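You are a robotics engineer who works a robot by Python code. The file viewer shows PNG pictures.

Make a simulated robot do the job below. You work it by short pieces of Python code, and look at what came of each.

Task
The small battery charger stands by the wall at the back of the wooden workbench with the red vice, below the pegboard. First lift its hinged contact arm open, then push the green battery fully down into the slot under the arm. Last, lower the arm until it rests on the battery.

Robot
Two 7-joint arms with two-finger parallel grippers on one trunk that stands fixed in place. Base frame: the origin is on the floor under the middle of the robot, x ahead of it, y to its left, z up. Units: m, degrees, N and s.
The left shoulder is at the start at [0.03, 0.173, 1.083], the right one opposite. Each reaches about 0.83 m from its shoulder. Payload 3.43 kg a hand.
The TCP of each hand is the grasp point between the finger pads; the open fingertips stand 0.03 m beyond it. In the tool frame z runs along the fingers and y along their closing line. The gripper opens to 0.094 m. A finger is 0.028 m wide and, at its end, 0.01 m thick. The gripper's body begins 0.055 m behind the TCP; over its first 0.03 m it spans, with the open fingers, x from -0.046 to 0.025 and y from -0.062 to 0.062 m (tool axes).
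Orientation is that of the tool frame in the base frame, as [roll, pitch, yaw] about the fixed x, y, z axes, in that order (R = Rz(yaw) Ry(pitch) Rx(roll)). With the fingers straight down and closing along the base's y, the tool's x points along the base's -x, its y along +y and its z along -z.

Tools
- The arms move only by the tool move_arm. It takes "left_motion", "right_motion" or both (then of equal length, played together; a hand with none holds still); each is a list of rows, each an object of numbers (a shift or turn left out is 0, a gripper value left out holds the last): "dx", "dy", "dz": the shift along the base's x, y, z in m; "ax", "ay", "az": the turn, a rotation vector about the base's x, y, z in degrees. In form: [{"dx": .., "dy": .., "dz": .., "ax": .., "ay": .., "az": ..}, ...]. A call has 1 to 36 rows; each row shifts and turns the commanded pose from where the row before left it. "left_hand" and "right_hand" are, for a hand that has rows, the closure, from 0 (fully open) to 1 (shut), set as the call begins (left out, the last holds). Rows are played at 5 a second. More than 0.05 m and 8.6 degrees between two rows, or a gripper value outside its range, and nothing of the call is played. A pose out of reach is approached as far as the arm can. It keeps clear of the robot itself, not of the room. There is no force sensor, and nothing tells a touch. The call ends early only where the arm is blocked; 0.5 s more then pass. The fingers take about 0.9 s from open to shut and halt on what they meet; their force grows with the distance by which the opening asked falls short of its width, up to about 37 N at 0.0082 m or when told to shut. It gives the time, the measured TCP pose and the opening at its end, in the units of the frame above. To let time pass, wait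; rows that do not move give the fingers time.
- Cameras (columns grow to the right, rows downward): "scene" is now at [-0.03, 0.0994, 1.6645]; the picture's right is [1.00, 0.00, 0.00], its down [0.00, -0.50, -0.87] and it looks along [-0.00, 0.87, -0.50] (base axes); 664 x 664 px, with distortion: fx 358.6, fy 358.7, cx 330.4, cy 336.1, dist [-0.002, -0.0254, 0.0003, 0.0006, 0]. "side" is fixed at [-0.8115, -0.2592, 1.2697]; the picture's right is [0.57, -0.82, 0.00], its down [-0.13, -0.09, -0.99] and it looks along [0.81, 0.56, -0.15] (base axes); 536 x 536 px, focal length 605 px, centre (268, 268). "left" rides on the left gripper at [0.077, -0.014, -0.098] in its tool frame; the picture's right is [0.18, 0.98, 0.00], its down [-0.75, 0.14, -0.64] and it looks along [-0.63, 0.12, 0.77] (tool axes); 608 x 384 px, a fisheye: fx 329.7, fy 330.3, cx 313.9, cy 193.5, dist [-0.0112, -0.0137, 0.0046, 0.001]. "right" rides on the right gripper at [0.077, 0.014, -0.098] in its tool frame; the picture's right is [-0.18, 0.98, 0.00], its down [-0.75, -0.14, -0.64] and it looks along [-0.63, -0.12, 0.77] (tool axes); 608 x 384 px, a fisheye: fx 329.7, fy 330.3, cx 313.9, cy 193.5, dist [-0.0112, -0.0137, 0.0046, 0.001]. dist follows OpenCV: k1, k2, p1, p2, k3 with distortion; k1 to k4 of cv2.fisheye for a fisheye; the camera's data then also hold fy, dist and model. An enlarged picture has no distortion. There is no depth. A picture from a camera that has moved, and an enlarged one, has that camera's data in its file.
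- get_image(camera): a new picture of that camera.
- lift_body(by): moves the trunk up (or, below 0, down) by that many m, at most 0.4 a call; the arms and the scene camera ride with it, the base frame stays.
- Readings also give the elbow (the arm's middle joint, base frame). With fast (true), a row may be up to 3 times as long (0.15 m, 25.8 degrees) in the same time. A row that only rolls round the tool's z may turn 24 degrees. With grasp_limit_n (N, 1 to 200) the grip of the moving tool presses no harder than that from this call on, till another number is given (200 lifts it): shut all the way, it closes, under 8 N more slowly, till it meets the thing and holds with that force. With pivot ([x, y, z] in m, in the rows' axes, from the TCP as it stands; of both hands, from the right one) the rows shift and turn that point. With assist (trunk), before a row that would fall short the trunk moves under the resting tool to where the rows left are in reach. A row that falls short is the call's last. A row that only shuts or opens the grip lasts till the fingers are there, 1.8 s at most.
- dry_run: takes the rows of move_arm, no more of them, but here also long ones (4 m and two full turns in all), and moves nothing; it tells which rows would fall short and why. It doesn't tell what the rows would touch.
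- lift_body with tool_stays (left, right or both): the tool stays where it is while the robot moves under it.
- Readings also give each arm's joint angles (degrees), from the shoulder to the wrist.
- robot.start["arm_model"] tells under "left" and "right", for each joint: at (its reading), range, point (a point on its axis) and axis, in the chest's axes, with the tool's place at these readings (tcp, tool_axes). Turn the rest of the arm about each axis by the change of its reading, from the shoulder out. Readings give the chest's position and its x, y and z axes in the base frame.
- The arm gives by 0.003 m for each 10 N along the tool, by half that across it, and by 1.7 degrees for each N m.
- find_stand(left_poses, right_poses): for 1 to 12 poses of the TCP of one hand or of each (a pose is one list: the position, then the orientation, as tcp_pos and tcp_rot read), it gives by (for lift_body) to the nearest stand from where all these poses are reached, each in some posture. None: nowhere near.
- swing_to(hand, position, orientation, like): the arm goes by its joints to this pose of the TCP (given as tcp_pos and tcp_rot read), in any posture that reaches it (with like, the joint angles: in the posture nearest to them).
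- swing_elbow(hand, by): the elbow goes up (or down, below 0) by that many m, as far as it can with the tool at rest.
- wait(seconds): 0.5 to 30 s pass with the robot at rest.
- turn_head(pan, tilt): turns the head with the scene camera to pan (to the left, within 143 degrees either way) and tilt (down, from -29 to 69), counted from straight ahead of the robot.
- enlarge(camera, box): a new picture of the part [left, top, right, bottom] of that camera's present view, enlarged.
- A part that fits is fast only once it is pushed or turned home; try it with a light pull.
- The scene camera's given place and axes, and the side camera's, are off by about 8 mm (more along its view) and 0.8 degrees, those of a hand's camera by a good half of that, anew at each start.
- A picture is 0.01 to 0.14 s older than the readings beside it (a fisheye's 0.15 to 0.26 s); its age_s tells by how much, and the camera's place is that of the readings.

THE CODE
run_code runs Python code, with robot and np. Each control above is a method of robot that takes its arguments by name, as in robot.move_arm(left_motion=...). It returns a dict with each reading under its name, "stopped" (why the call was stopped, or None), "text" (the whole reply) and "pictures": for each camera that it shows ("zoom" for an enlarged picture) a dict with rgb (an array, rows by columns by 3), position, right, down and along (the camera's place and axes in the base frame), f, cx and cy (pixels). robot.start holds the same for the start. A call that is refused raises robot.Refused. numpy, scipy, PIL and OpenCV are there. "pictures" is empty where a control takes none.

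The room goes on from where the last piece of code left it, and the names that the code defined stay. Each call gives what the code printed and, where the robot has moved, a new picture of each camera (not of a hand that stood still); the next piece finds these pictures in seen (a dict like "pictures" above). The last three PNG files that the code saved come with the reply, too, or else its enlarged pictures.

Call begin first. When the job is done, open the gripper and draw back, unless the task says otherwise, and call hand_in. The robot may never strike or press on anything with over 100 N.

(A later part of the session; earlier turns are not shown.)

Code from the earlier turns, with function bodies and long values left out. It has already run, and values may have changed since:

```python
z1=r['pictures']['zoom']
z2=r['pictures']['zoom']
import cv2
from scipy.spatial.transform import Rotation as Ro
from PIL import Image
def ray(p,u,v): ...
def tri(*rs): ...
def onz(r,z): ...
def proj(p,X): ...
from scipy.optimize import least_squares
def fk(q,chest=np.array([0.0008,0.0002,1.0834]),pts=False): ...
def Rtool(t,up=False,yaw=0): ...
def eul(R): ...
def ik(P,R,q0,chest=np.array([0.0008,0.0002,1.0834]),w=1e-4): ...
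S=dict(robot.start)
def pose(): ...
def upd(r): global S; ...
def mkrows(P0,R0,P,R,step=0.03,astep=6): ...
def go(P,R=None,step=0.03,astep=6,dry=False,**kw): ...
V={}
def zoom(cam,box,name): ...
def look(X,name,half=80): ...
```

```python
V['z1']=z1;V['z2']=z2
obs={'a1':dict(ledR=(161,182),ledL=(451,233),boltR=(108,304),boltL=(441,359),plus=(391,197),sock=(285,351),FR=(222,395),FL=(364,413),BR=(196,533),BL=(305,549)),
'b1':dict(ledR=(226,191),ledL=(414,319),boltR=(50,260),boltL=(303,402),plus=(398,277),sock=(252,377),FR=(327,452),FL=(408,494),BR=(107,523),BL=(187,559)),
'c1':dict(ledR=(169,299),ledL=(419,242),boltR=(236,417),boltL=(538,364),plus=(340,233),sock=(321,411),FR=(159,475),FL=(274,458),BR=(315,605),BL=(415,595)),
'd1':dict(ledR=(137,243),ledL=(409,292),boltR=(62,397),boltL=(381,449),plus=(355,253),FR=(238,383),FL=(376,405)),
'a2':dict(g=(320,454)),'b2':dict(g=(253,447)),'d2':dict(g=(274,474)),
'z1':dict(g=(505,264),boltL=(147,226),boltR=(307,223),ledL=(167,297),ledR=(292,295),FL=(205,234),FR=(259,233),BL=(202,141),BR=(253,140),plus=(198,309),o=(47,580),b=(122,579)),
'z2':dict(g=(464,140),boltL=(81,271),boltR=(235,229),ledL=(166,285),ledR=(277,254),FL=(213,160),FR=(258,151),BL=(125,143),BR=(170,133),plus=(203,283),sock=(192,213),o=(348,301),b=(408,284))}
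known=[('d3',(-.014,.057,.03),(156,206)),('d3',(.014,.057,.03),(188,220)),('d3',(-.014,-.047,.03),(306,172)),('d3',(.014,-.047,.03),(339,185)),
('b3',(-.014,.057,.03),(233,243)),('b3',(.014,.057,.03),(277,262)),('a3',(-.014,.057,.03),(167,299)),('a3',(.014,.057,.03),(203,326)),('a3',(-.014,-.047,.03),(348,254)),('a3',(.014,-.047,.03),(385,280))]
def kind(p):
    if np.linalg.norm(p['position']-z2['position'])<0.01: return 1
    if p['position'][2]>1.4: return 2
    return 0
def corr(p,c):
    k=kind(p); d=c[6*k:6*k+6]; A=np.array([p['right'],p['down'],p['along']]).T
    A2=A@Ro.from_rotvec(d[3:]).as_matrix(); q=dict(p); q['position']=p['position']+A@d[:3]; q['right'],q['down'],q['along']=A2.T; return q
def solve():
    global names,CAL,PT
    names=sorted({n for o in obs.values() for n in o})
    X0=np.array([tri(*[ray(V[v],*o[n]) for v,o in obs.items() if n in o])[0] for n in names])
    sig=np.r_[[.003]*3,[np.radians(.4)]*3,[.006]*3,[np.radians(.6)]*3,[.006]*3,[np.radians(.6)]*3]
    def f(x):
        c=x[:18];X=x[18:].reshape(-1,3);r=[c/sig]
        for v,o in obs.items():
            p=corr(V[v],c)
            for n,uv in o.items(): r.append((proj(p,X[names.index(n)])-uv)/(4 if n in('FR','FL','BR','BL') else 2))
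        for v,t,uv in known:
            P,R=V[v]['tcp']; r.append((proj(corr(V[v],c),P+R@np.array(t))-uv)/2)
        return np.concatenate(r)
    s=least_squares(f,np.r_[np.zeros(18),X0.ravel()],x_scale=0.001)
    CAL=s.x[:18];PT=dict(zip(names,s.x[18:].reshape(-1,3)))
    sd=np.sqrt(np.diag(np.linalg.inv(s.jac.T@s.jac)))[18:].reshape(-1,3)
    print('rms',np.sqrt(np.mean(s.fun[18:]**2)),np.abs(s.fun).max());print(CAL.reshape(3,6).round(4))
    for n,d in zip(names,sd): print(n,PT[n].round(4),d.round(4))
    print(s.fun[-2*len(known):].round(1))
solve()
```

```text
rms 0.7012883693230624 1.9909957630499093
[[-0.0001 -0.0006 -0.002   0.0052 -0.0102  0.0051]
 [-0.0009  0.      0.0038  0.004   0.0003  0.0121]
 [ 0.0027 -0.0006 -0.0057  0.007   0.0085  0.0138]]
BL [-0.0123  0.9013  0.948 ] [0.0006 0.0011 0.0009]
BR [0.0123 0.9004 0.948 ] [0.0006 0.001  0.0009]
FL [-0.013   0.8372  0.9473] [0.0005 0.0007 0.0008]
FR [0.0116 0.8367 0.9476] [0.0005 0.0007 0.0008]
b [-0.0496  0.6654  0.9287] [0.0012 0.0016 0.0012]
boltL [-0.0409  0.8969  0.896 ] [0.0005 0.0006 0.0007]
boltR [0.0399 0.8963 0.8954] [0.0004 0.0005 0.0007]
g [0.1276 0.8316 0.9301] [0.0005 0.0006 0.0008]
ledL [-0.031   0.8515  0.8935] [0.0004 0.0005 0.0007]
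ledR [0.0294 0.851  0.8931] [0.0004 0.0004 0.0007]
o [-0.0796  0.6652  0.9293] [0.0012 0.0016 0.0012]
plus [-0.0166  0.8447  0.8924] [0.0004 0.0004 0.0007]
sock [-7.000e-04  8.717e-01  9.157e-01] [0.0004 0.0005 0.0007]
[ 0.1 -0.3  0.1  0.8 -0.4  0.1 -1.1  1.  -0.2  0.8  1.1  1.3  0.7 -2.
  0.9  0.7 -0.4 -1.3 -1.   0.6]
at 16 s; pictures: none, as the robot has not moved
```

```python
def bright(p,g=0.5): return (255*(p['rgb']/255.)**g).astype(np.uint8)
def show(name,pts=(),g=0.5,crop=None,sc=1.5,fn=None,lines=()):
    p=corr(V[name],CAL); im=bright(p,g)
    if crop is None: crop=[0,0,im.shape[1],im.shape[0]]
    im=cv2.resize(im[crop[1]:crop[3],crop[0]:crop[2]],None,fx=sc,fy=sc,interpolation=cv2.INTER_CUBIC)
    T=lambda X:tuple(int(round(a)) for a in (proj(p,X)-crop[:2]+0.5)*sc-0.5)
    for X in pts: cv2.circle(im,T(X),2,(255,0,0),-1)
    for L in lines:
        for a,b in zip(L[:-1],L[1:]): cv2.line(im,T(a),T(b),(0,255,255),1)
    Image.fromarray(im).save(fn or name+'_s.png')
def circ(c,r,n=24): return [np.array(c)+r*np.array([np.cos(a),np.sin(a),0]) for a in np.linspace(0,2*np.pi,n+1)]
sk=PT['sock']
g=[[0.0,y,0.948] for y in (0.88,0.885,0.89,0.895,0.9)]
show('b1',circ(sk,0.008)+circ(sk,0.011)+[[0.007,y,0.92] for y in (0.885,0.89,0.895,0.9)],crop=[60,220,460,608],sc=2)
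show('c1',circ(sk,0.008)+circ(sk,0.011)+[[-0.008,y,0.92] for y in (0.885,0.89,0.895,0.9)],crop=[120,240,520,608],sc=2)
show('z2',[[-0.008,y,0.92] for y in (0.885,0.89,0.895,0.9)],crop=[50,100,340,340],sc=3)
```

```text
at 16 s; pictures: b1_s.png, c1_s.png, z2_s.png
```

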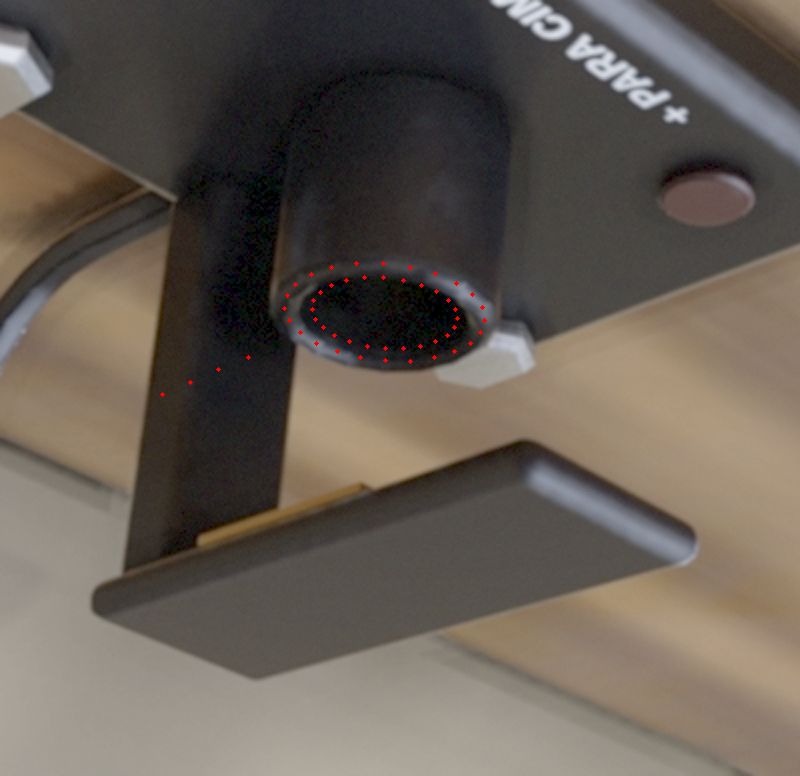

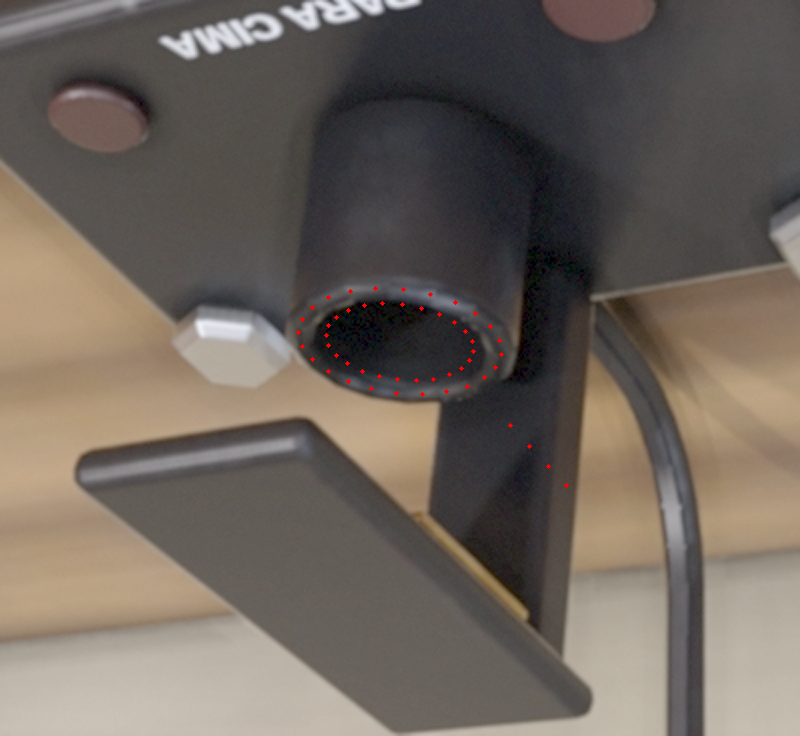

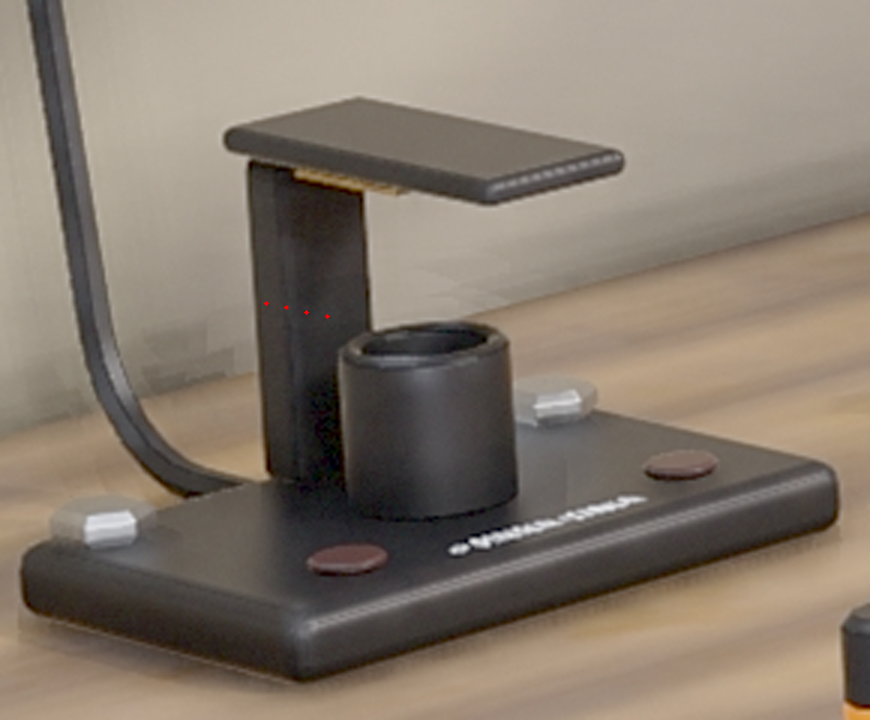

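```python
def fine(P,R,n=3,tol=0.0004):
    for i in range(n):
        P0,R0=pose()
        if np.linalg.norm(P0-P)<tol and Ro.from_matrix(R@R0.T).magnitude()<np.radians(0.3): break
        rows=mkrows(P0,R0,P,R)+[dict(dx=0)]
        upd(robot.move_arm(left_motion=rows))
R40=Rtool(40,yaw=-0.5)
H=np.array([0.0,0.897,0.946])
def armpt(th,s=0.052):
    return H+Ro.from_euler('z',-0.5,degrees=True).apply([0,-s*np.cos(np.radians(th)),s*np.sin(np.radians(th))])
P1=armpt(0)-0.016*R40[:,2]; print(P1)
go(P1-0.04*R40[:,2]+[0,0,0.005],R40,left_hand=0.5)
fine(P1-0.04*R40[:,2],R40)
look([0,0.85,0.94],'e1'); zoom('side',[20,270,130,380],'e3');
```

```text
[-5.43528788e-04  8.34717770e-01  9.58256711e-01]
t 17.4 [-0.0016, 0.809, 0.9927] [180.0, 40.0, -90.5] gap 0.0468 q [77.2, 23.7, -23.7, 83.8, 45.0, 18.3, -40.4] stop None
t 18.1 [-0.0012, 0.8069, 0.9905] [-179.9, 39.9, -90.4] gap 0.0468 q [77.5, 23.8, -23.1, 84.2, 45.5, 17.7, -40.9] stop None
t 18.7 [-0.0007, 0.8098, 0.9885] [-179.9, 39.9, -90.4] gap 0.0468 q [77.5, 24.4, -23.2, 83.4, 45.4, 18.0, -40.7] stop None
t 19.4 [-0.0008, 0.8097, 0.9889] [180.0, 40.3, -90.6] gap 0.0468 q [78.2, 24.0, -22.2, 84.2, 46.3, 17.0, -41.9] stop None
e1 (608, 608, 3) {'position': array([0.0122, 0.6875, 1.014 ]), 'right': array([-0.9844, -0.1288, -0.1195]), 'down': array([-0.1398,  0.1613,  0.977 ]), 'along': array([-0.1066,  0.9785, -0.1768]), 'f': 1116.4, 'cx': 307.3, 'cy': 619.8, 'age_s': 0.177}
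e3 (536, 536, 3) {'position': array([-0.8115, -0.2592,  1.2697]), 'right': array([ 0.5702, -0.8215,  0.    ]), 'down': array([-0.1269, -0.0881, -0.988 ]), 'along': array([ 0.8116,  0.5634, -0.1545]), 'f': 2947.2, 'cx': 1208.4, 'cy': -9.7, 'age_s': 0.098}
at 19 s; pictures: scene, left, side, 045_zoom.png, 046_zoom.png
```

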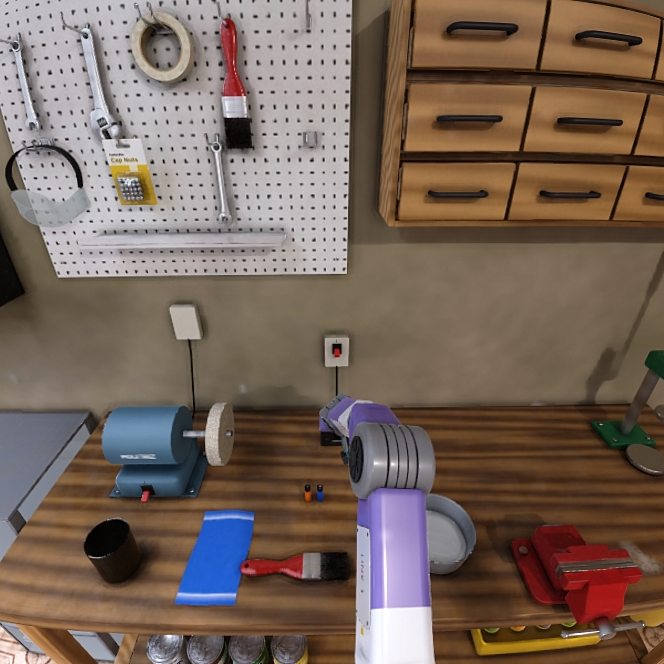

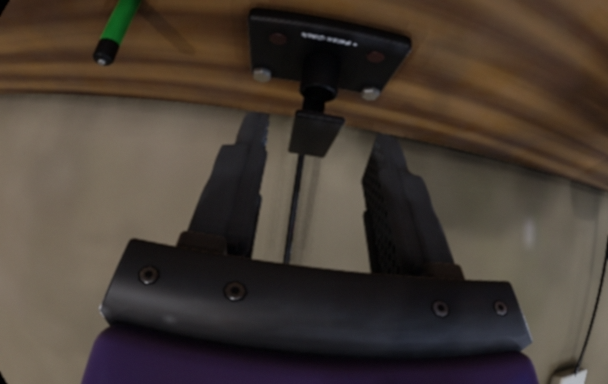

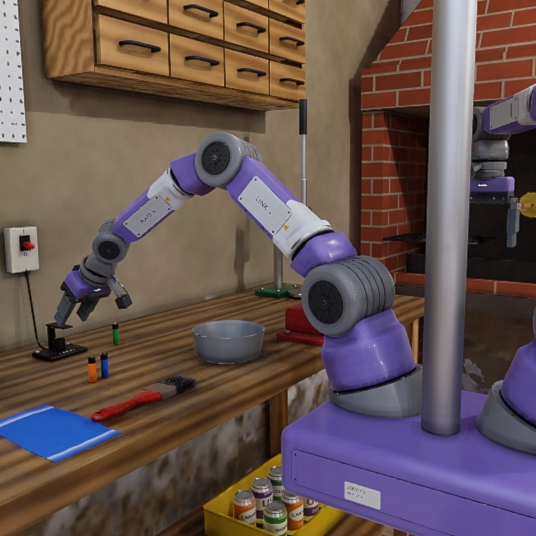

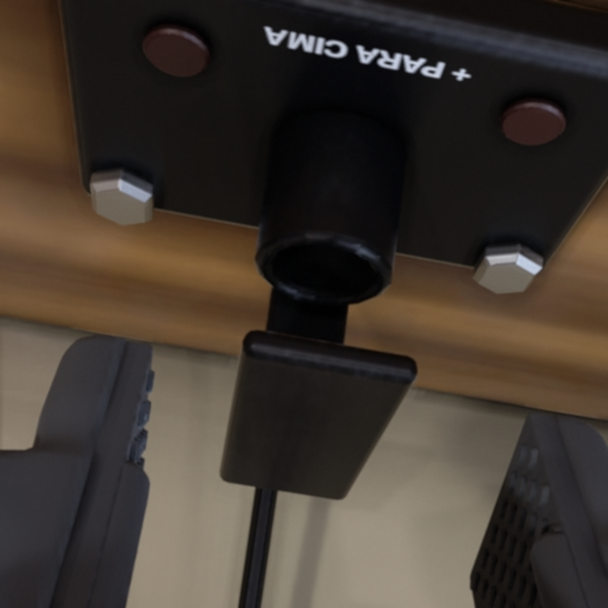

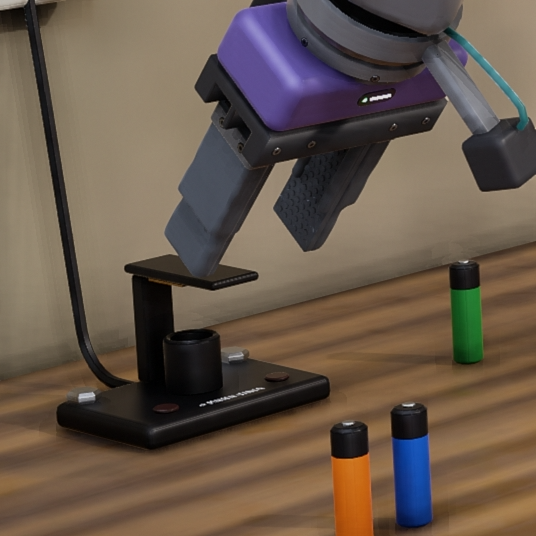

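```python
obs['e1']=dict(ledR=(176,52),ledL=(533,123),boltR=(121,203),boltL=(508,274),plus=(461,75),sock=(323,272),FR=(244,344),FL=(415,372),BR=(221,477),BL=(343,498))
known+=[('e1',(.014,-.0234,.03),(153,340)),('e1',(.014,.0234,.03),(528,409)),('e1',(-.014,.0234,.03),(469,581))]
solve()
go(P1,R40,step=0.008); fine(P1,R40)
look([0,0.85,0.94],'f1'); zoom('side',[20,270,130,380],'f3');
```

```text
rms 0.7970897214365986 2.644691065349292
[[-0.0012 -0.0023 -0.0001  0.0003 -0.0065  0.0006]
 [-0.0007 -0.0001  0.0064  0.0039 -0.0004  0.0113]
 [ 0.0027  0.0003 -0.0026  0.007   0.0083  0.012 ]]
BL [-0.0123  0.9011  0.9477] [0.0005 0.001  0.0006]
BR [0.0122 0.9003 0.9476] [0.0005 0.001  0.0006]
FL [-0.0126  0.8374  0.9466] [0.0004 0.0006 0.0005]
FR [0.012  0.837  0.9469] [0.0003 0.0006 0.0005]
b [-0.0491  0.6659  0.9286] [0.0012 0.0016 0.0012]
boltL [-0.0404  0.8967  0.896 ] [0.0004 0.0005 0.0005]
boltR [0.0397 0.8963 0.8956] [0.0004 0.0005 0.0005]
g [0.1271 0.8323 0.9297] [0.0003 0.0004 0.0005]
ledL [-0.0304  0.8517  0.8933] [0.0003 0.0004 0.0004]
ledR [0.0295 0.8514 0.893 ] [0.0003 0.0004 0.0004]
o [-0.079   0.6657  0.9292] [0.0012 0.0016 0.0012]
plus [-0.0161  0.8449  0.8922] [0.0003 0.0004 0.0004]
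sock [-5.000e-04  8.717e-01  9.156e-01] [0.0003 0.0005 0.0004]
[ 0.1 -0.4  0.   0.7 -0.3 -0.  -1.   0.9 -0.2  0.7  1.2  1.3  0.6 -2.1
  0.8  0.6 -0.4 -1.4 -1.   0.6  2.6  2.4 -1.5 -1.2 -1.5 -1.7]
t 20.9 [0.0012, 0.8356, 0.9593] [-180.0, 40.0, -90.6] gap 0.0468 q [79.4, 31.3, -22.2, 76.2, 46.7, 18.5, -40.0] stop None
t 21.4 [-0.0007, 0.8341, 0.9577] [180.0, 39.8, -90.6] gap 0.0468 q [79.9, 31.3, -21.6, 76.4, 47.1, 18.3, -40.6] stop None
t 22.1 [-0.0002, 0.8347, 0.9568] [180.0, 40.2, -90.3] gap 0.0468 q [79.8, 31.2, -21.7, 76.5, 47.2, 17.8, -40.5] stop None
t 22.6 [-0.0017, 0.8343, 0.9598] [179.9, 40.2, -90.3] gap 0.0468 q [79.7, 31.0, -21.7, 76.8, 47.1, 17.8, -40.5] stop None
f1 (608, 608, 3) {'position': array([0.0126, 0.7128, 0.9861]), 'right': array([-0.9835, -0.1364, -0.1186]), 'down': array([-0.1404,  0.1634,  0.9766]), 'along': array([-0.1137,  0.9771, -0.1799]), 'f': 1160.1, 'cx': 315.5, 'cy': 491.2, 'age_s': 0.181}
f3 (536, 536, 3) {'position': array([-0.8115, -0.2592,  1.2697]), 'right': array([ 0.5702, -0.8215,  0.    ]), 'down': array([-0.1269, -0.0881, -0.988 ]), 'along': array([ 0.8116,  0.5634, -0.1545]), 'f': 2947.2, 'cx': 1208.4, 'cy': -9.7, 'age_s': 0.103}
at 23 s; pictures: scene, left, side, 053_zoom.png, 054_zoom.png
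```

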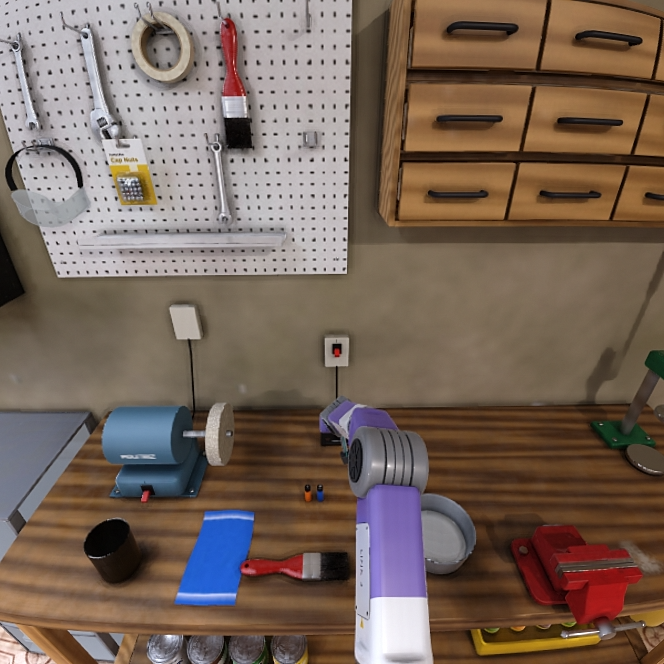

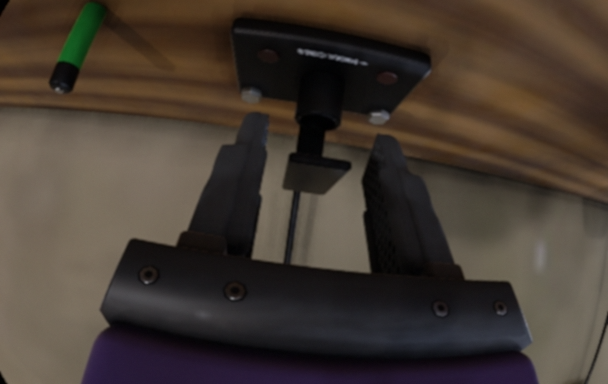

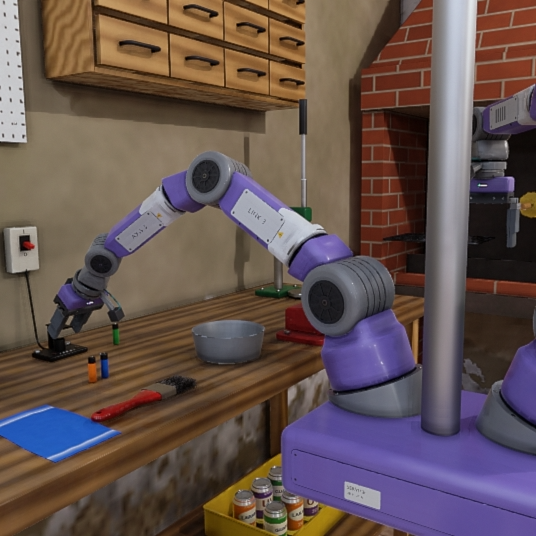

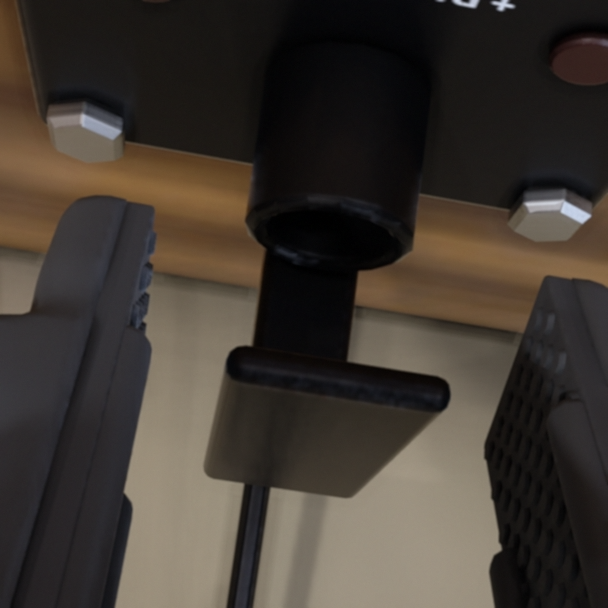

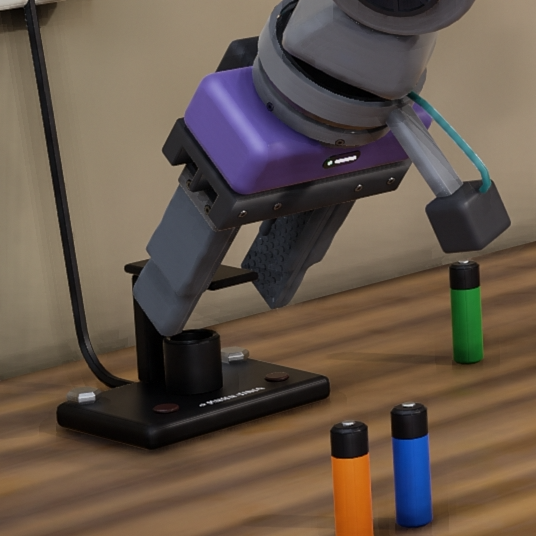

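```python
obs['f1']=dict(boltR=(86,140),boltL=(549,221),sock=(329,236),FR=(228,364),FL=(448,398),BR=(204,471),BL=(352,497))
RAW={}
def grp(v): return v[:-1]
def corr(p,c,e=None):
    k=kind(p); d=c[6*k:6*k+6]; A=np.array([p['right'],p['down'],p['along']]).T
    A2=A@Ro.from_rotvec(d[3:]).as_matrix(); pos=p['position']+A@d[:3]
    if e is None: e=p.get('e')
    if k==0 and e is not None:
        E=Ro.from_rotvec(e[3:]).as_matrix(); P=p['tcp'][0]; pos=P+e[:3]+E@(pos-P); A2=E@A2
    q=dict(p); q['position']=pos; q['right'],q['down'],q['along']=A2.T; return q
def ttcp(v,e=None):
    P,R=V[v]['tcp']; e=V[v].get('e',np.zeros(6)) if e is None else e
    return P+e[:3],Ro.from_rotvec(e[3:]).as_matrix()@R
def solve(verbose=True):
    global names,CAL,PT
    names=sorted({n for o in obs.values() for n in o})
    G=sorted({grp(v) for v in list(obs)+[k[0] for k in known] if 'tcp' in V[v]})
    X0=np.array([PT[n] if n in PT else tri(*[ray(V[v],*o[n]) for v,o in obs.items() if n in o])[0] for n in names])
    sig=np.r_[[.003]*3,[np.radians(.4)]*3,[.006]*3,[np.radians(.6)]*3,[.006]*3,[np.radians(.6)]*3]
    se=np.r_[[.0008]*3,[np.radians(.15)]*3]; m=18+6*len(G)
    def f(x):
        c=x[:18];E=dict(zip(G,x[18:m].reshape(-1,6)));X=x[m:].reshape(-1,3);r=[c/sig,(x[18:m].reshape(-1,6)/se).ravel()]
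        for v,o in obs.items():
            p=corr(V[v],c,E.get(grp(v)))
            for n,uv in o.items(): r.append((proj(p,X[names.index(n)])-uv)/(4 if n in('FR','FL','BR','BL') else 1.5))
        for v,t,uv in known:
            P,R=ttcp(v,E[grp(v)]); r.append((proj(corr(V[v],c,E[grp(v)]),P+R@np.array(t))-uv)/(2 if kind(V[v]) else 6))
        return np.concatenate(r)
    s=least_squares(f,np.r_[CAL,np.zeros(m-18),X0.ravel()],x_scale=0.001)
    CAL=s.x[:18];PT=dict(zip(names,s.x[m:].reshape(-1,3)));E=dict(zip(G,s.x[18:m].reshape(-1,6)))
    for v in V:
        if grp(v) in E and 'tcp' in V[v]: V[v]['e']=E[grp(v)]
    sd=np.sqrt(np.diag(np.linalg.inv(s.jac.T@s.jac)))[m:].reshape(-1,3)
    print('rms',np.sqrt(np.mean(s.fun[m:]**2)),np.abs(s.fun).max());print(CAL.reshape(3,6).round(4))
    if verbose:
        for n,d in zip(names,sd): print(n,PT[n].round(4),d.round(4))
        for g in G: print(g,E[g].round(4))
solve()
P,R=ttcp('f1');print(P,eul(R))
for n in('FL','FR'): print(n,(R.T@(PT[n]-P)).round(4))
```

```text
rms 0.5041676949718337 2.096958217526918
[[-0.0016 -0.0019 -0.0004  0.0018 -0.0025 -0.0028]
 [ 0.0005 -0.0009  0.0078  0.0041 -0.0019  0.009 ]
 [ 0.0028 -0.0008 -0.0032  0.0062  0.0073  0.0102]]
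BL [-0.0128  0.9008  0.9479] [0.0007 0.0012 0.0008]
BR [0.0119 0.9003 0.9477] [0.0007 0.0012 0.0008]
FL [-0.013   0.8371  0.947 ] [0.0006 0.0009 0.0007]
FR [0.0118 0.837  0.9472] [0.0006 0.0009 0.0007]
b [-0.0492  0.6657  0.9291] [0.0011 0.0015 0.0011]
boltL [-0.041   0.8964  0.8959] [0.0006 0.0009 0.0007]
boltR [0.0393 0.8966 0.8957] [0.0006 0.0008 0.0007]
g [0.1271 0.8337 0.9294] [0.0007 0.0008 0.0007]
ledL [-0.0307  0.8513  0.8934] [0.0006 0.0008 0.0007]
ledR [0.0293 0.8515 0.8932] [0.0006 0.0007 0.0006]
o [-0.0791  0.6654  0.9296] [0.0011 0.0015 0.0011]
plus [-0.0164  0.8447  0.8923] [0.0006 0.0007 0.0007]
sock [-7.000e-04  8.716e-01  9.157e-01] [0.0006 0.0008 0.0006]
a [-0.0002 -0.0001  0.0002  0.0011 -0.0009 -0.0003]
b [ 0.0001  0.0004  0.0001 -0.0012 -0.0014 -0.0011]
c [ 0.0004 -0.0004  0.0002 -0.0002 -0.0003 -0.0003]
d [-0.0006  0.0002  0.0005  0.0009  0.0013  0.0008]
e [-0.0001  0.      0.0001 -0.0009  0.0001  0.0004]
f [ 0.0002 -0.0002 -0.0012  0.      0.0004 -0.0005]
[-0.00146638  0.83414669  0.95857217] [179.87, 40.2, -90.35]
FL [0.0053 0.0116 0.0107]
FR [ 0.0051 -0.0133  0.0105]
at 23 s; pictures: none, as the robot has not moved
```

```python
def rel(d,n=1,**kw):
    d=np.array(d,float)/n
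    return upd(robot.move_arm(left_motion=[dict(dx=d[0],dy=d[1],dz=d[2])]*n,**kw))
rel([0.0007,0,0])
rel([0,0,0],8,left_hand=1.0,grasp_limit_n=5)
def arc(a,b,st=4,s=0.052):
    n=int(np.ceil(abs(b-a)/st)); th=np.linspace(a,b,n+1); D=np.diff([armpt(t,s) for t in th],axis=0)
    return upd(robot.move_arm(left_motion=[dict(dx=d[0],dy=d[1],dz=d[2]) for d in D]+[dict(dx=0)]))
if 0.02<S['left_finger_gap']<0.028: arc(0,25)
look([0,0.86,0.95],'g1',95); zoom('side',[20,270,130,380],'g3');
```

```text
t 23.1 [0.0005, 0.835, 0.9598] [179.9, 40.2, -90.3] gap 0.0468 q [79.5, 31.2, -22.0, 76.5, 46.9, 17.9, -40.1] stop None
t 26.7 [-0.0001, 0.8341, 0.9595] [-180.0, 39.8, -90.4] gap 0.0261 q [79.4, 31.3, -22.4, 76.2, 46.6, 18.6, -39.7] stop None
t 28.6 [-0.0011, 0.8385, 0.981] [-180.0, 39.7, -90.4] gap 0.0261 q [77.5, 30.5, -25.7, 74.0, 44.1, 22.1, -36.0] stop None
g1 (608, 608, 3) {'position': array([0.013 , 0.7181, 1.0077]), 'right': array([-0.9838, -0.1349, -0.1181]), 'down': array([-0.1404,  0.1705,  0.9753]), 'along': array([-0.1116,  0.9761, -0.1866]), 'f': 934.7, 'cx': 303.4, 'cy': 517.2, 'age_s': 0.19}
g3 (536, 536, 3) {'position': array([-0.8115, -0.2592,  1.2697]), 'right': array([ 0.5702, -0.8215,  0.    ]), 'down': array([-0.1269, -0.0881, -0.988 ]), 'along': array([ 0.8116,  0.5634, -0.1545]), 'f': 2947.2, 'cx': 1208.4, 'cy': -9.7, 'age_s': 0.045}
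at 29 s; pictures: scene, left, side, 060_zoom.png, 061_zoom.png
```

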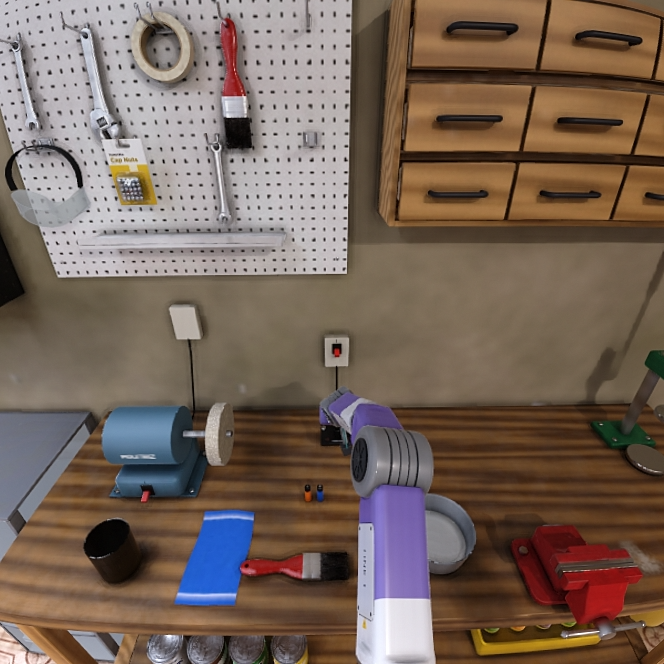

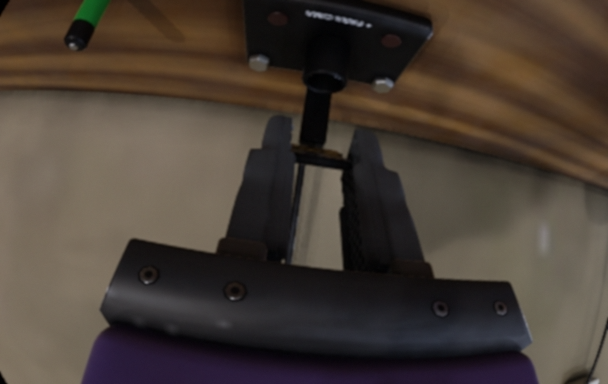

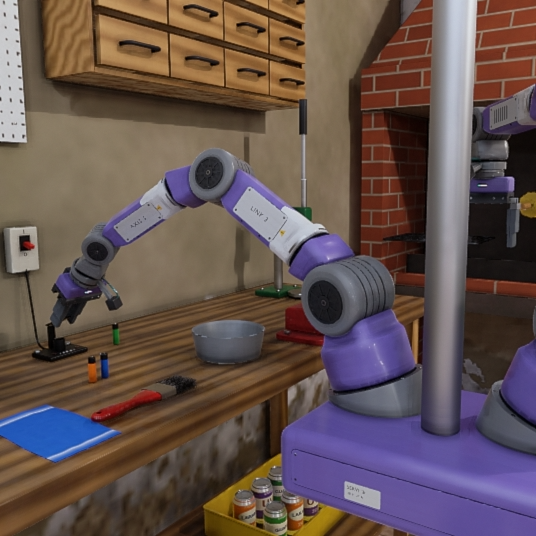

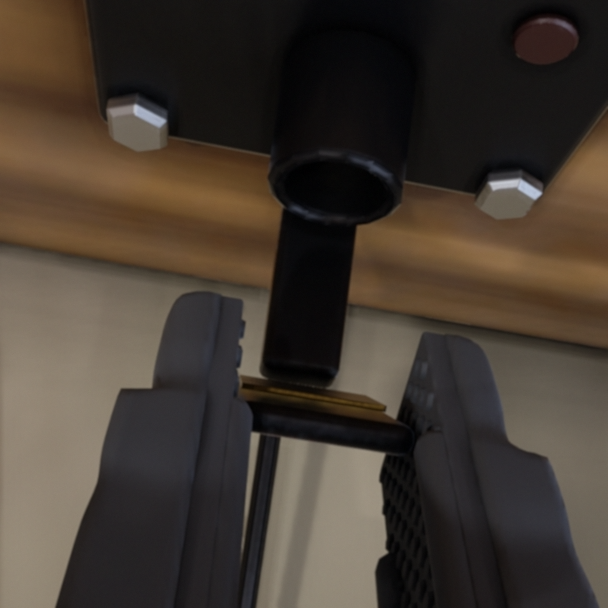

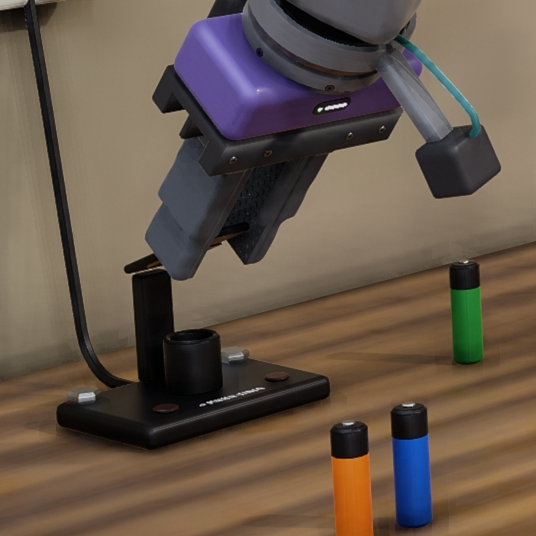

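```python
arc(25,70)
look([0,0.88,0.96],'h1',105); zoom('side',[20,270,130,380],'h3');
```

```text
t 31.4 [-0.0007, 0.8674, 1.0089] [179.9, 39.7, -90.5] gap 0.0263 q [77.1, 34.9, -30.7, 60.9, 40.5, 31.4, -27.7] stop None
h1 (608, 608, 3) {'position': array([0.0124, 0.7463, 1.0354]), 'right': array([-0.9842, -0.1331, -0.1172]), 'down': array([-0.1391,  0.1697,  0.9756]), 'along': array([-0.11  ,  0.9764, -0.1855]), 'f': 800.5, 'cx': 284.5, 'cy': 564.0, 'age_s': 0.194}
h3 (536, 536, 3) {'position': array([-0.8115, -0.2592,  1.2697]), 'right': array([ 0.5702, -0.8215,  0.    ]), 'down': array([-0.1269, -0.0881, -0.988 ]), 'along': array([ 0.8116,  0.5634, -0.1545]), 'f': 2947.2, 'cx': 1208.4, 'cy': -9.7, 'age_s': 0.049}
at 31 s; pictures: scene, left, side, 065_zoom.png, 066_zoom.png
```

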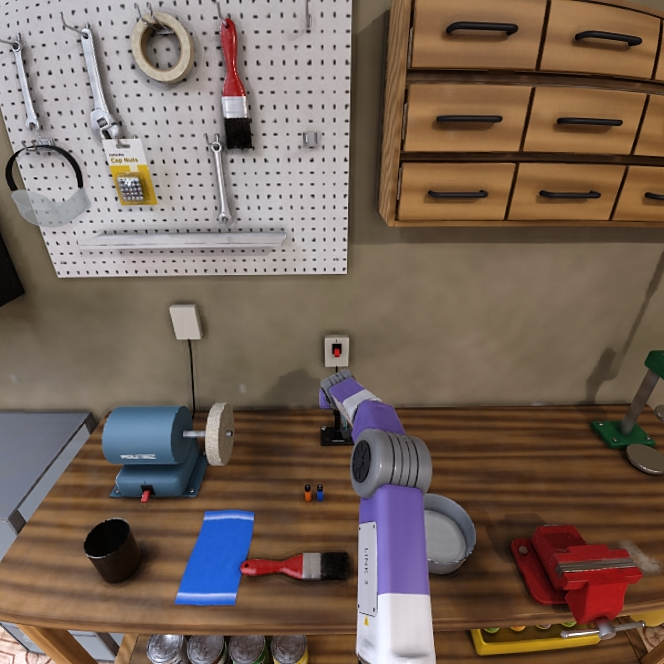

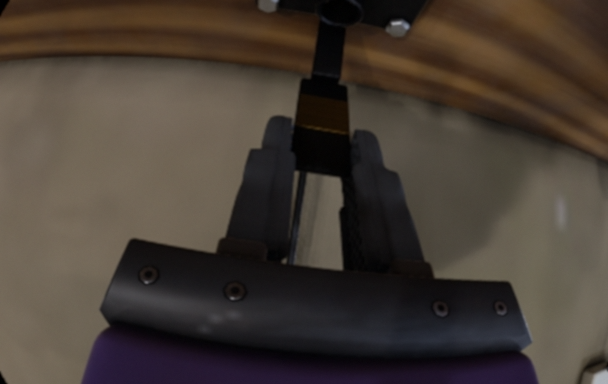

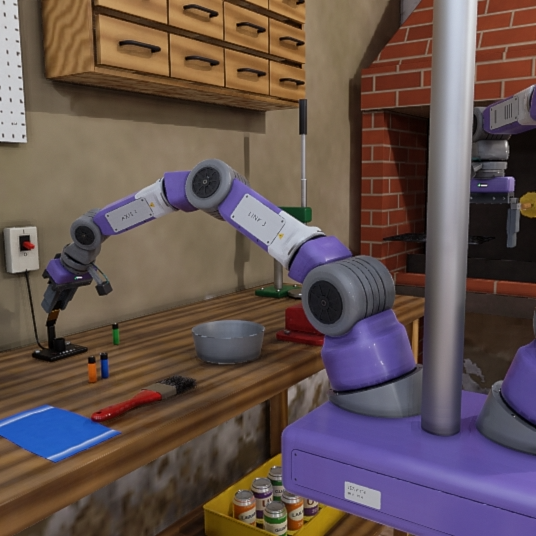

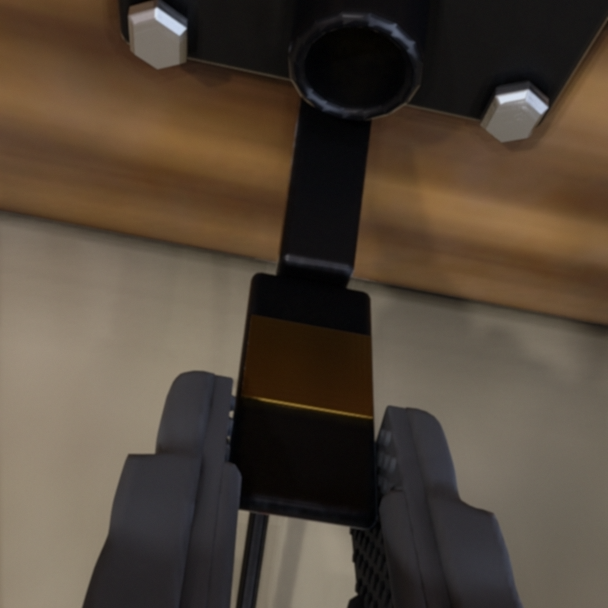

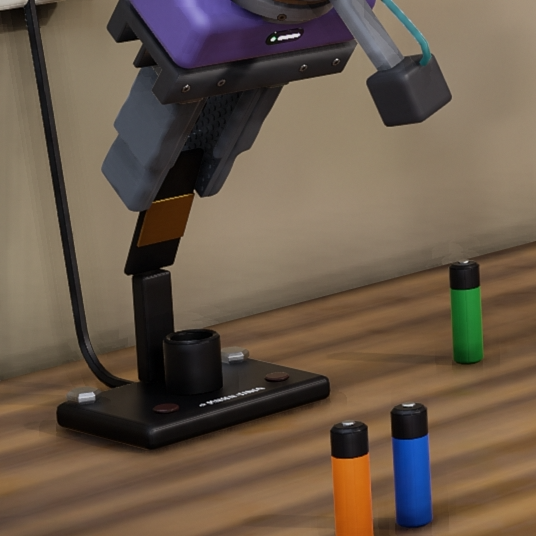

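```python
def ct(*a): return tri(*[ray(corr(V[v],CAL),*uv) for v,uv in a])
print(ct(('h1',(243,397)),('h3',(194,194))),ct(('h1',(252,315)),('h3',(182,237))),ct(('h1',(371,335)),('h3',(138,247))),ct(('h1',(371,291)),('h3',(127,275))))
arc(70,90,st=3)
look([0,0.89,0.96],'i1',105); zoom('side',[15,265,125,375],'i3');
```

```text
(array([0.0106, 0.8793, 0.9794]), [0.0003, 0.0003]) (array([0.0108, 0.8905, 0.9578]), [0.0003, 0.0003]) (array([-0.013 ,  0.8899,  0.9579]), [0.0003, 0.0003]) (array([-0.0136,  0.8985,  0.9437]), [0.0001, 0.0001])
t 33.1 [-0.0002, 0.8854, 1.0134] [180.0, 39.8, -90.7] gap 0.0263 q [78.9, 39.1, -31.8, 51.9, 39.9, 36.0, -24.1] stop None
i1 (608, 608, 3) {'position': array([0.0126, 0.7643, 1.0392]), 'right': array([-0.9844, -0.1314, -0.117 ]), 'down': array([-0.1386,  0.1697,  0.9758]), 'along': array([-0.1084,  0.9767, -0.1852]), 'f': 799.1, 'cx': 268.7, 'cy': 565.0, 'age_s': 0.196}
i3 (536, 536, 3) {'position': array([-0.8115, -0.2592,  1.2697]), 'right': array([ 0.5702, -0.8215,  0.    ]), 'down': array([-0.1269, -0.0881, -0.988 ]), 'along': array([ 0.8116,  0.5634, -0.1545]), 'f': 2947.2, 'cx': 1232.8, 'cy': 14.6, 'age_s': 0.085}
at 33 s; pictures: scene, left, side, 070_zoom.png, 071_zoom.png
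```

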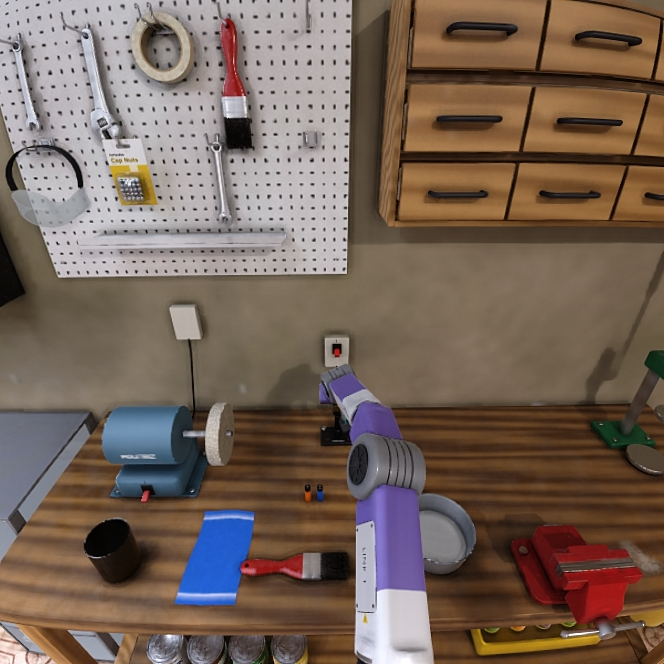

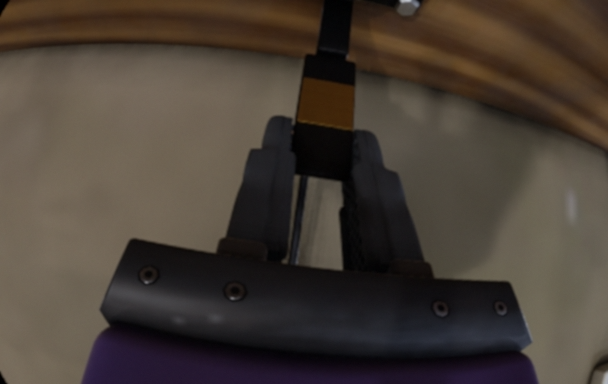

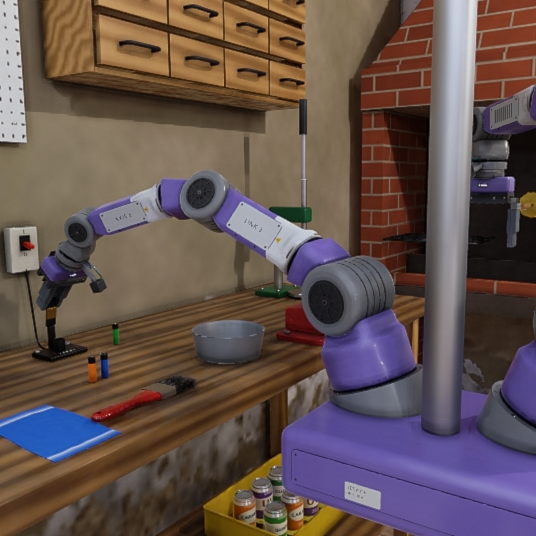

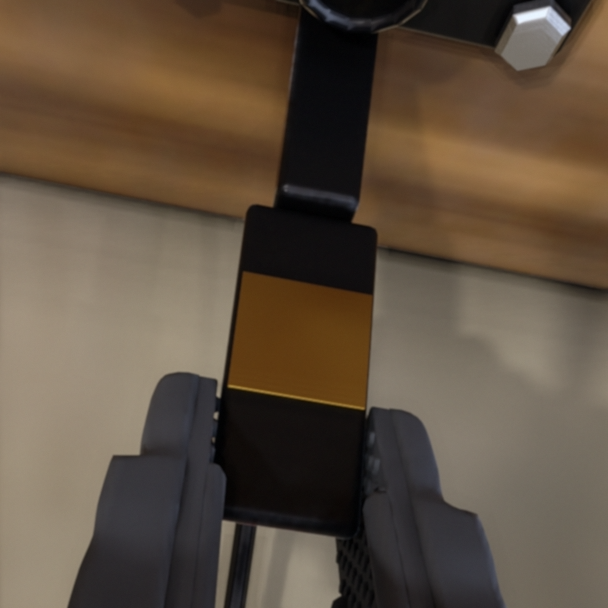

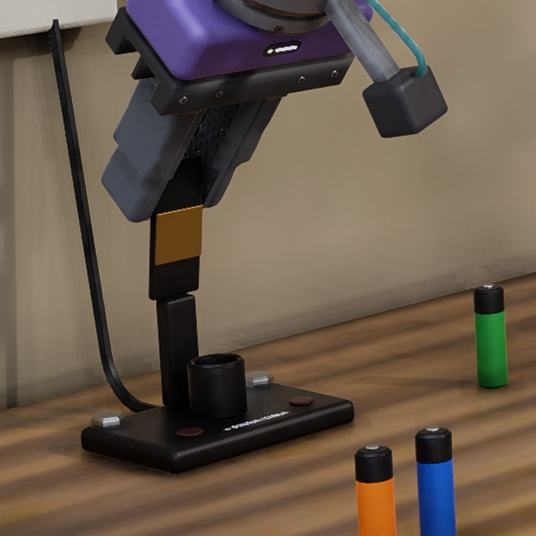

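```python
def ang(a,b): d=a[0]-b[0]; return np.degrees(np.arctan2(d[2],-d[1]))
a=ct(('i1',(228,386)),('i3',(202,206)));b=ct(('i1',(243,271)),('i3',(200,256)));print(a,b,ang(a,b))
a=ct(('i1',(364,408)),('i3',(157,214)));b=ct(('i1',(372,295)),('i3',(155,265)));print(a,b,ang(a,b))
print('bench back edge',onz(ray(corr(V['i1'],CAL),100,192),0.88),onz(ray(corr(V['i1'],CAL),500,270),0.88))
print('cable',ct(('i1',(236,580)),('i3',(75,150))))
arc(90,102,st=2)
look([0,0.89,0.96],'j1',105); zoom('side',[15,265,125,375],'j3');
```

```text
(array([0.0113, 0.8918, 0.9834]), [0.0002, 0.0002]) (array([0.0114, 0.8959, 0.9594]), [0.0002, 0.0002]) 80.30555571480585
(array([-0.0124,  0.8916,  0.9837]), [0.0002, 0.0002]) (array([-0.0126,  0.8956,  0.9598]), [0.0, 0.0]) 80.49880684847186
bench back edge [0.0575 1.     0.88  ] [-0.0772  1.0012  0.88  ]
cable (array([2.0000e-04, 9.7030e-01, 1.0031e+00]), [0.0002, 0.0002])
t 34.7 [0.0001, 0.8974, 1.0121] [-179.9, 39.8, -90.7] gap 0.0263 q [80.5, 42.4, -32.2, 45.4, 39.9, 38.8, -21.7] stop None
j1 (608, 608, 3) {'position': array([0.0131, 0.7759, 1.0385]), 'right': array([-0.9842, -0.1326, -0.1179]), 'down': array([-0.1397,  0.1692,  0.9756]), 'along': array([-0.1094,  0.9766, -0.185 ]), 'f': 798.2, 'cx': 253.0, 'cy': 566.1, 'age_s': 0.165}
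j3 (536, 536, 3) {'position': array([-0.8115, -0.2592,  1.2697]), 'right': array([ 0.5702, -0.8215,  0.    ]), 'down': array([-0.1269, -0.0881, -0.988 ]), 'along': array([ 0.8116,  0.5634, -0.1545]), 'f': 2947.2, 'cx': 1232.8, 'cy': 14.6, 'age_s': 0.087}
at 35 s; pictures: scene, left, side, 075_zoom.png, 076_zoom.png
```

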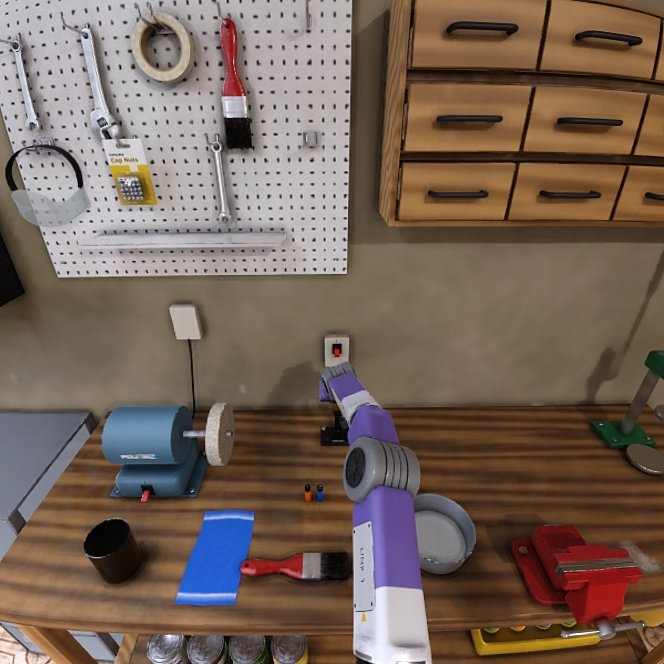

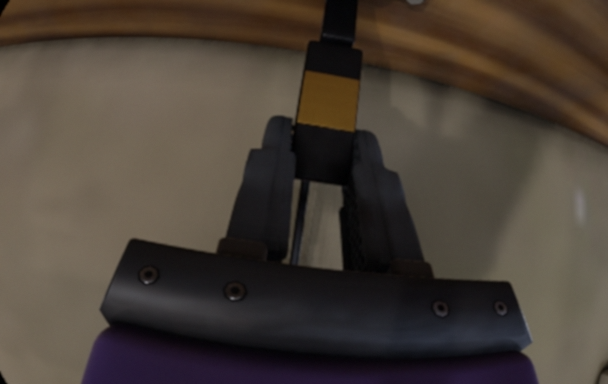

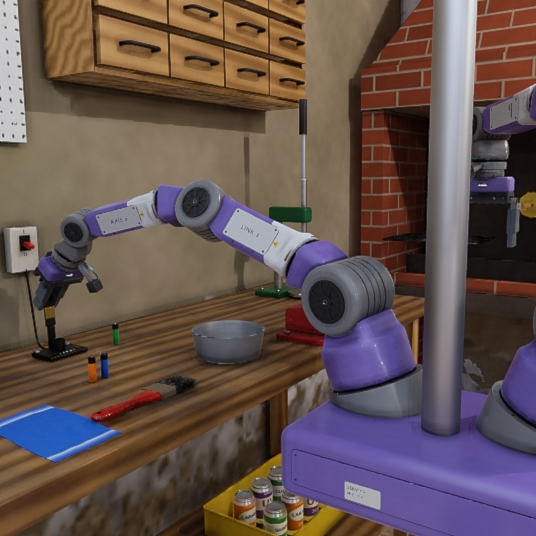

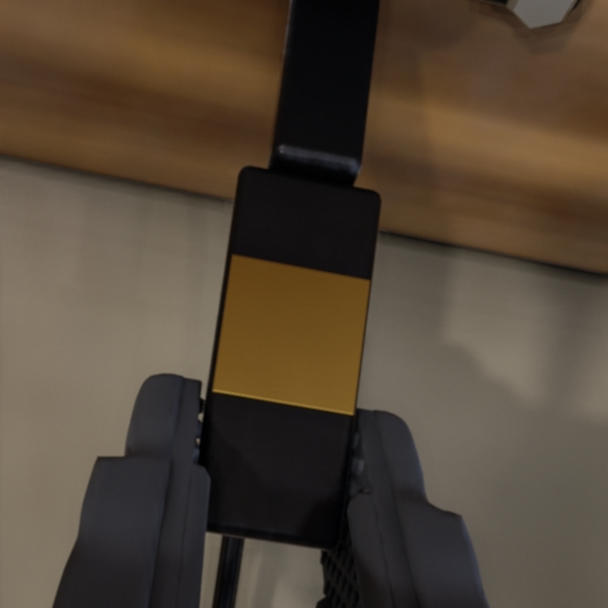

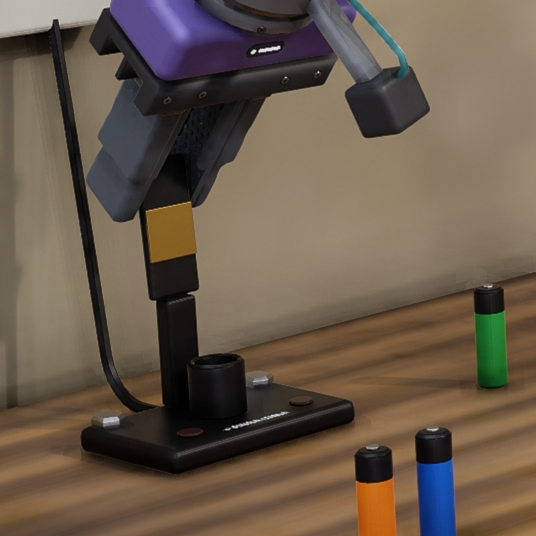

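```python
a=ct(('j1',(213,391)),('j3',(191,203)));b=ct(('j1',(232,254)),('j3',(196,253)));print(a,b,ang(a,b))
a=ct(('j1',(353,414)),('j3',(146,211)));b=ct(('j1',(370,280)),('j3',(151,263)));print(a,b,ang(a,b))
arc(102,108,st=1.5)
look([0,0.89,0.96],'k1',105); zoom('side',[15,265,125,375],'k3');
```

```text
(array([0.0116, 0.9006, 0.9841]), [0.0006, 0.0006]) (array([0.0117, 0.8991, 0.9603]), [0.0002, 0.0002]) 93.60630862259654
(array([-0.0123,  0.9002,  0.9845]), [0.0002, 0.0002]) (array([-0.0125,  0.8988,  0.9605]), [0.0002, 0.0002]) 93.33847054376425
t 35.9 [-0.0009, 0.902, 1.01] [-179.8, 39.7, -90.5] gap 0.0263 q [81.3, 44.0, -32.4, 42.3, 39.8, 40.2, -20.6] stop None
k1 (608, 608, 3) {'position': array([0.0119, 0.7798, 1.0374]), 'right': array([-0.9842, -0.1318, -0.1185]), 'down': array([-0.1404,  0.1713,  0.9752]), 'along': array([-0.1083,  0.9764, -0.1871]), 'f': 798.2, 'cx': 256.2, 'cy': 565.8, 'age_s': 0.184}
k3 (536, 536, 3) {'position': array([-0.8115, -0.2592,  1.2697]), 'right': array([ 0.5702, -0.8215,  0.    ]), 'down': array([-0.1269, -0.0881, -0.988 ]), 'along': array([ 0.8116,  0.5634, -0.1545]), 'f': 2947.2, 'cx': 1232.8, 'cy': 14.6, 'age_s': 0.105}
at 36 s; pictures: scene, left, side, 080_zoom.png, 081_zoom.png
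```

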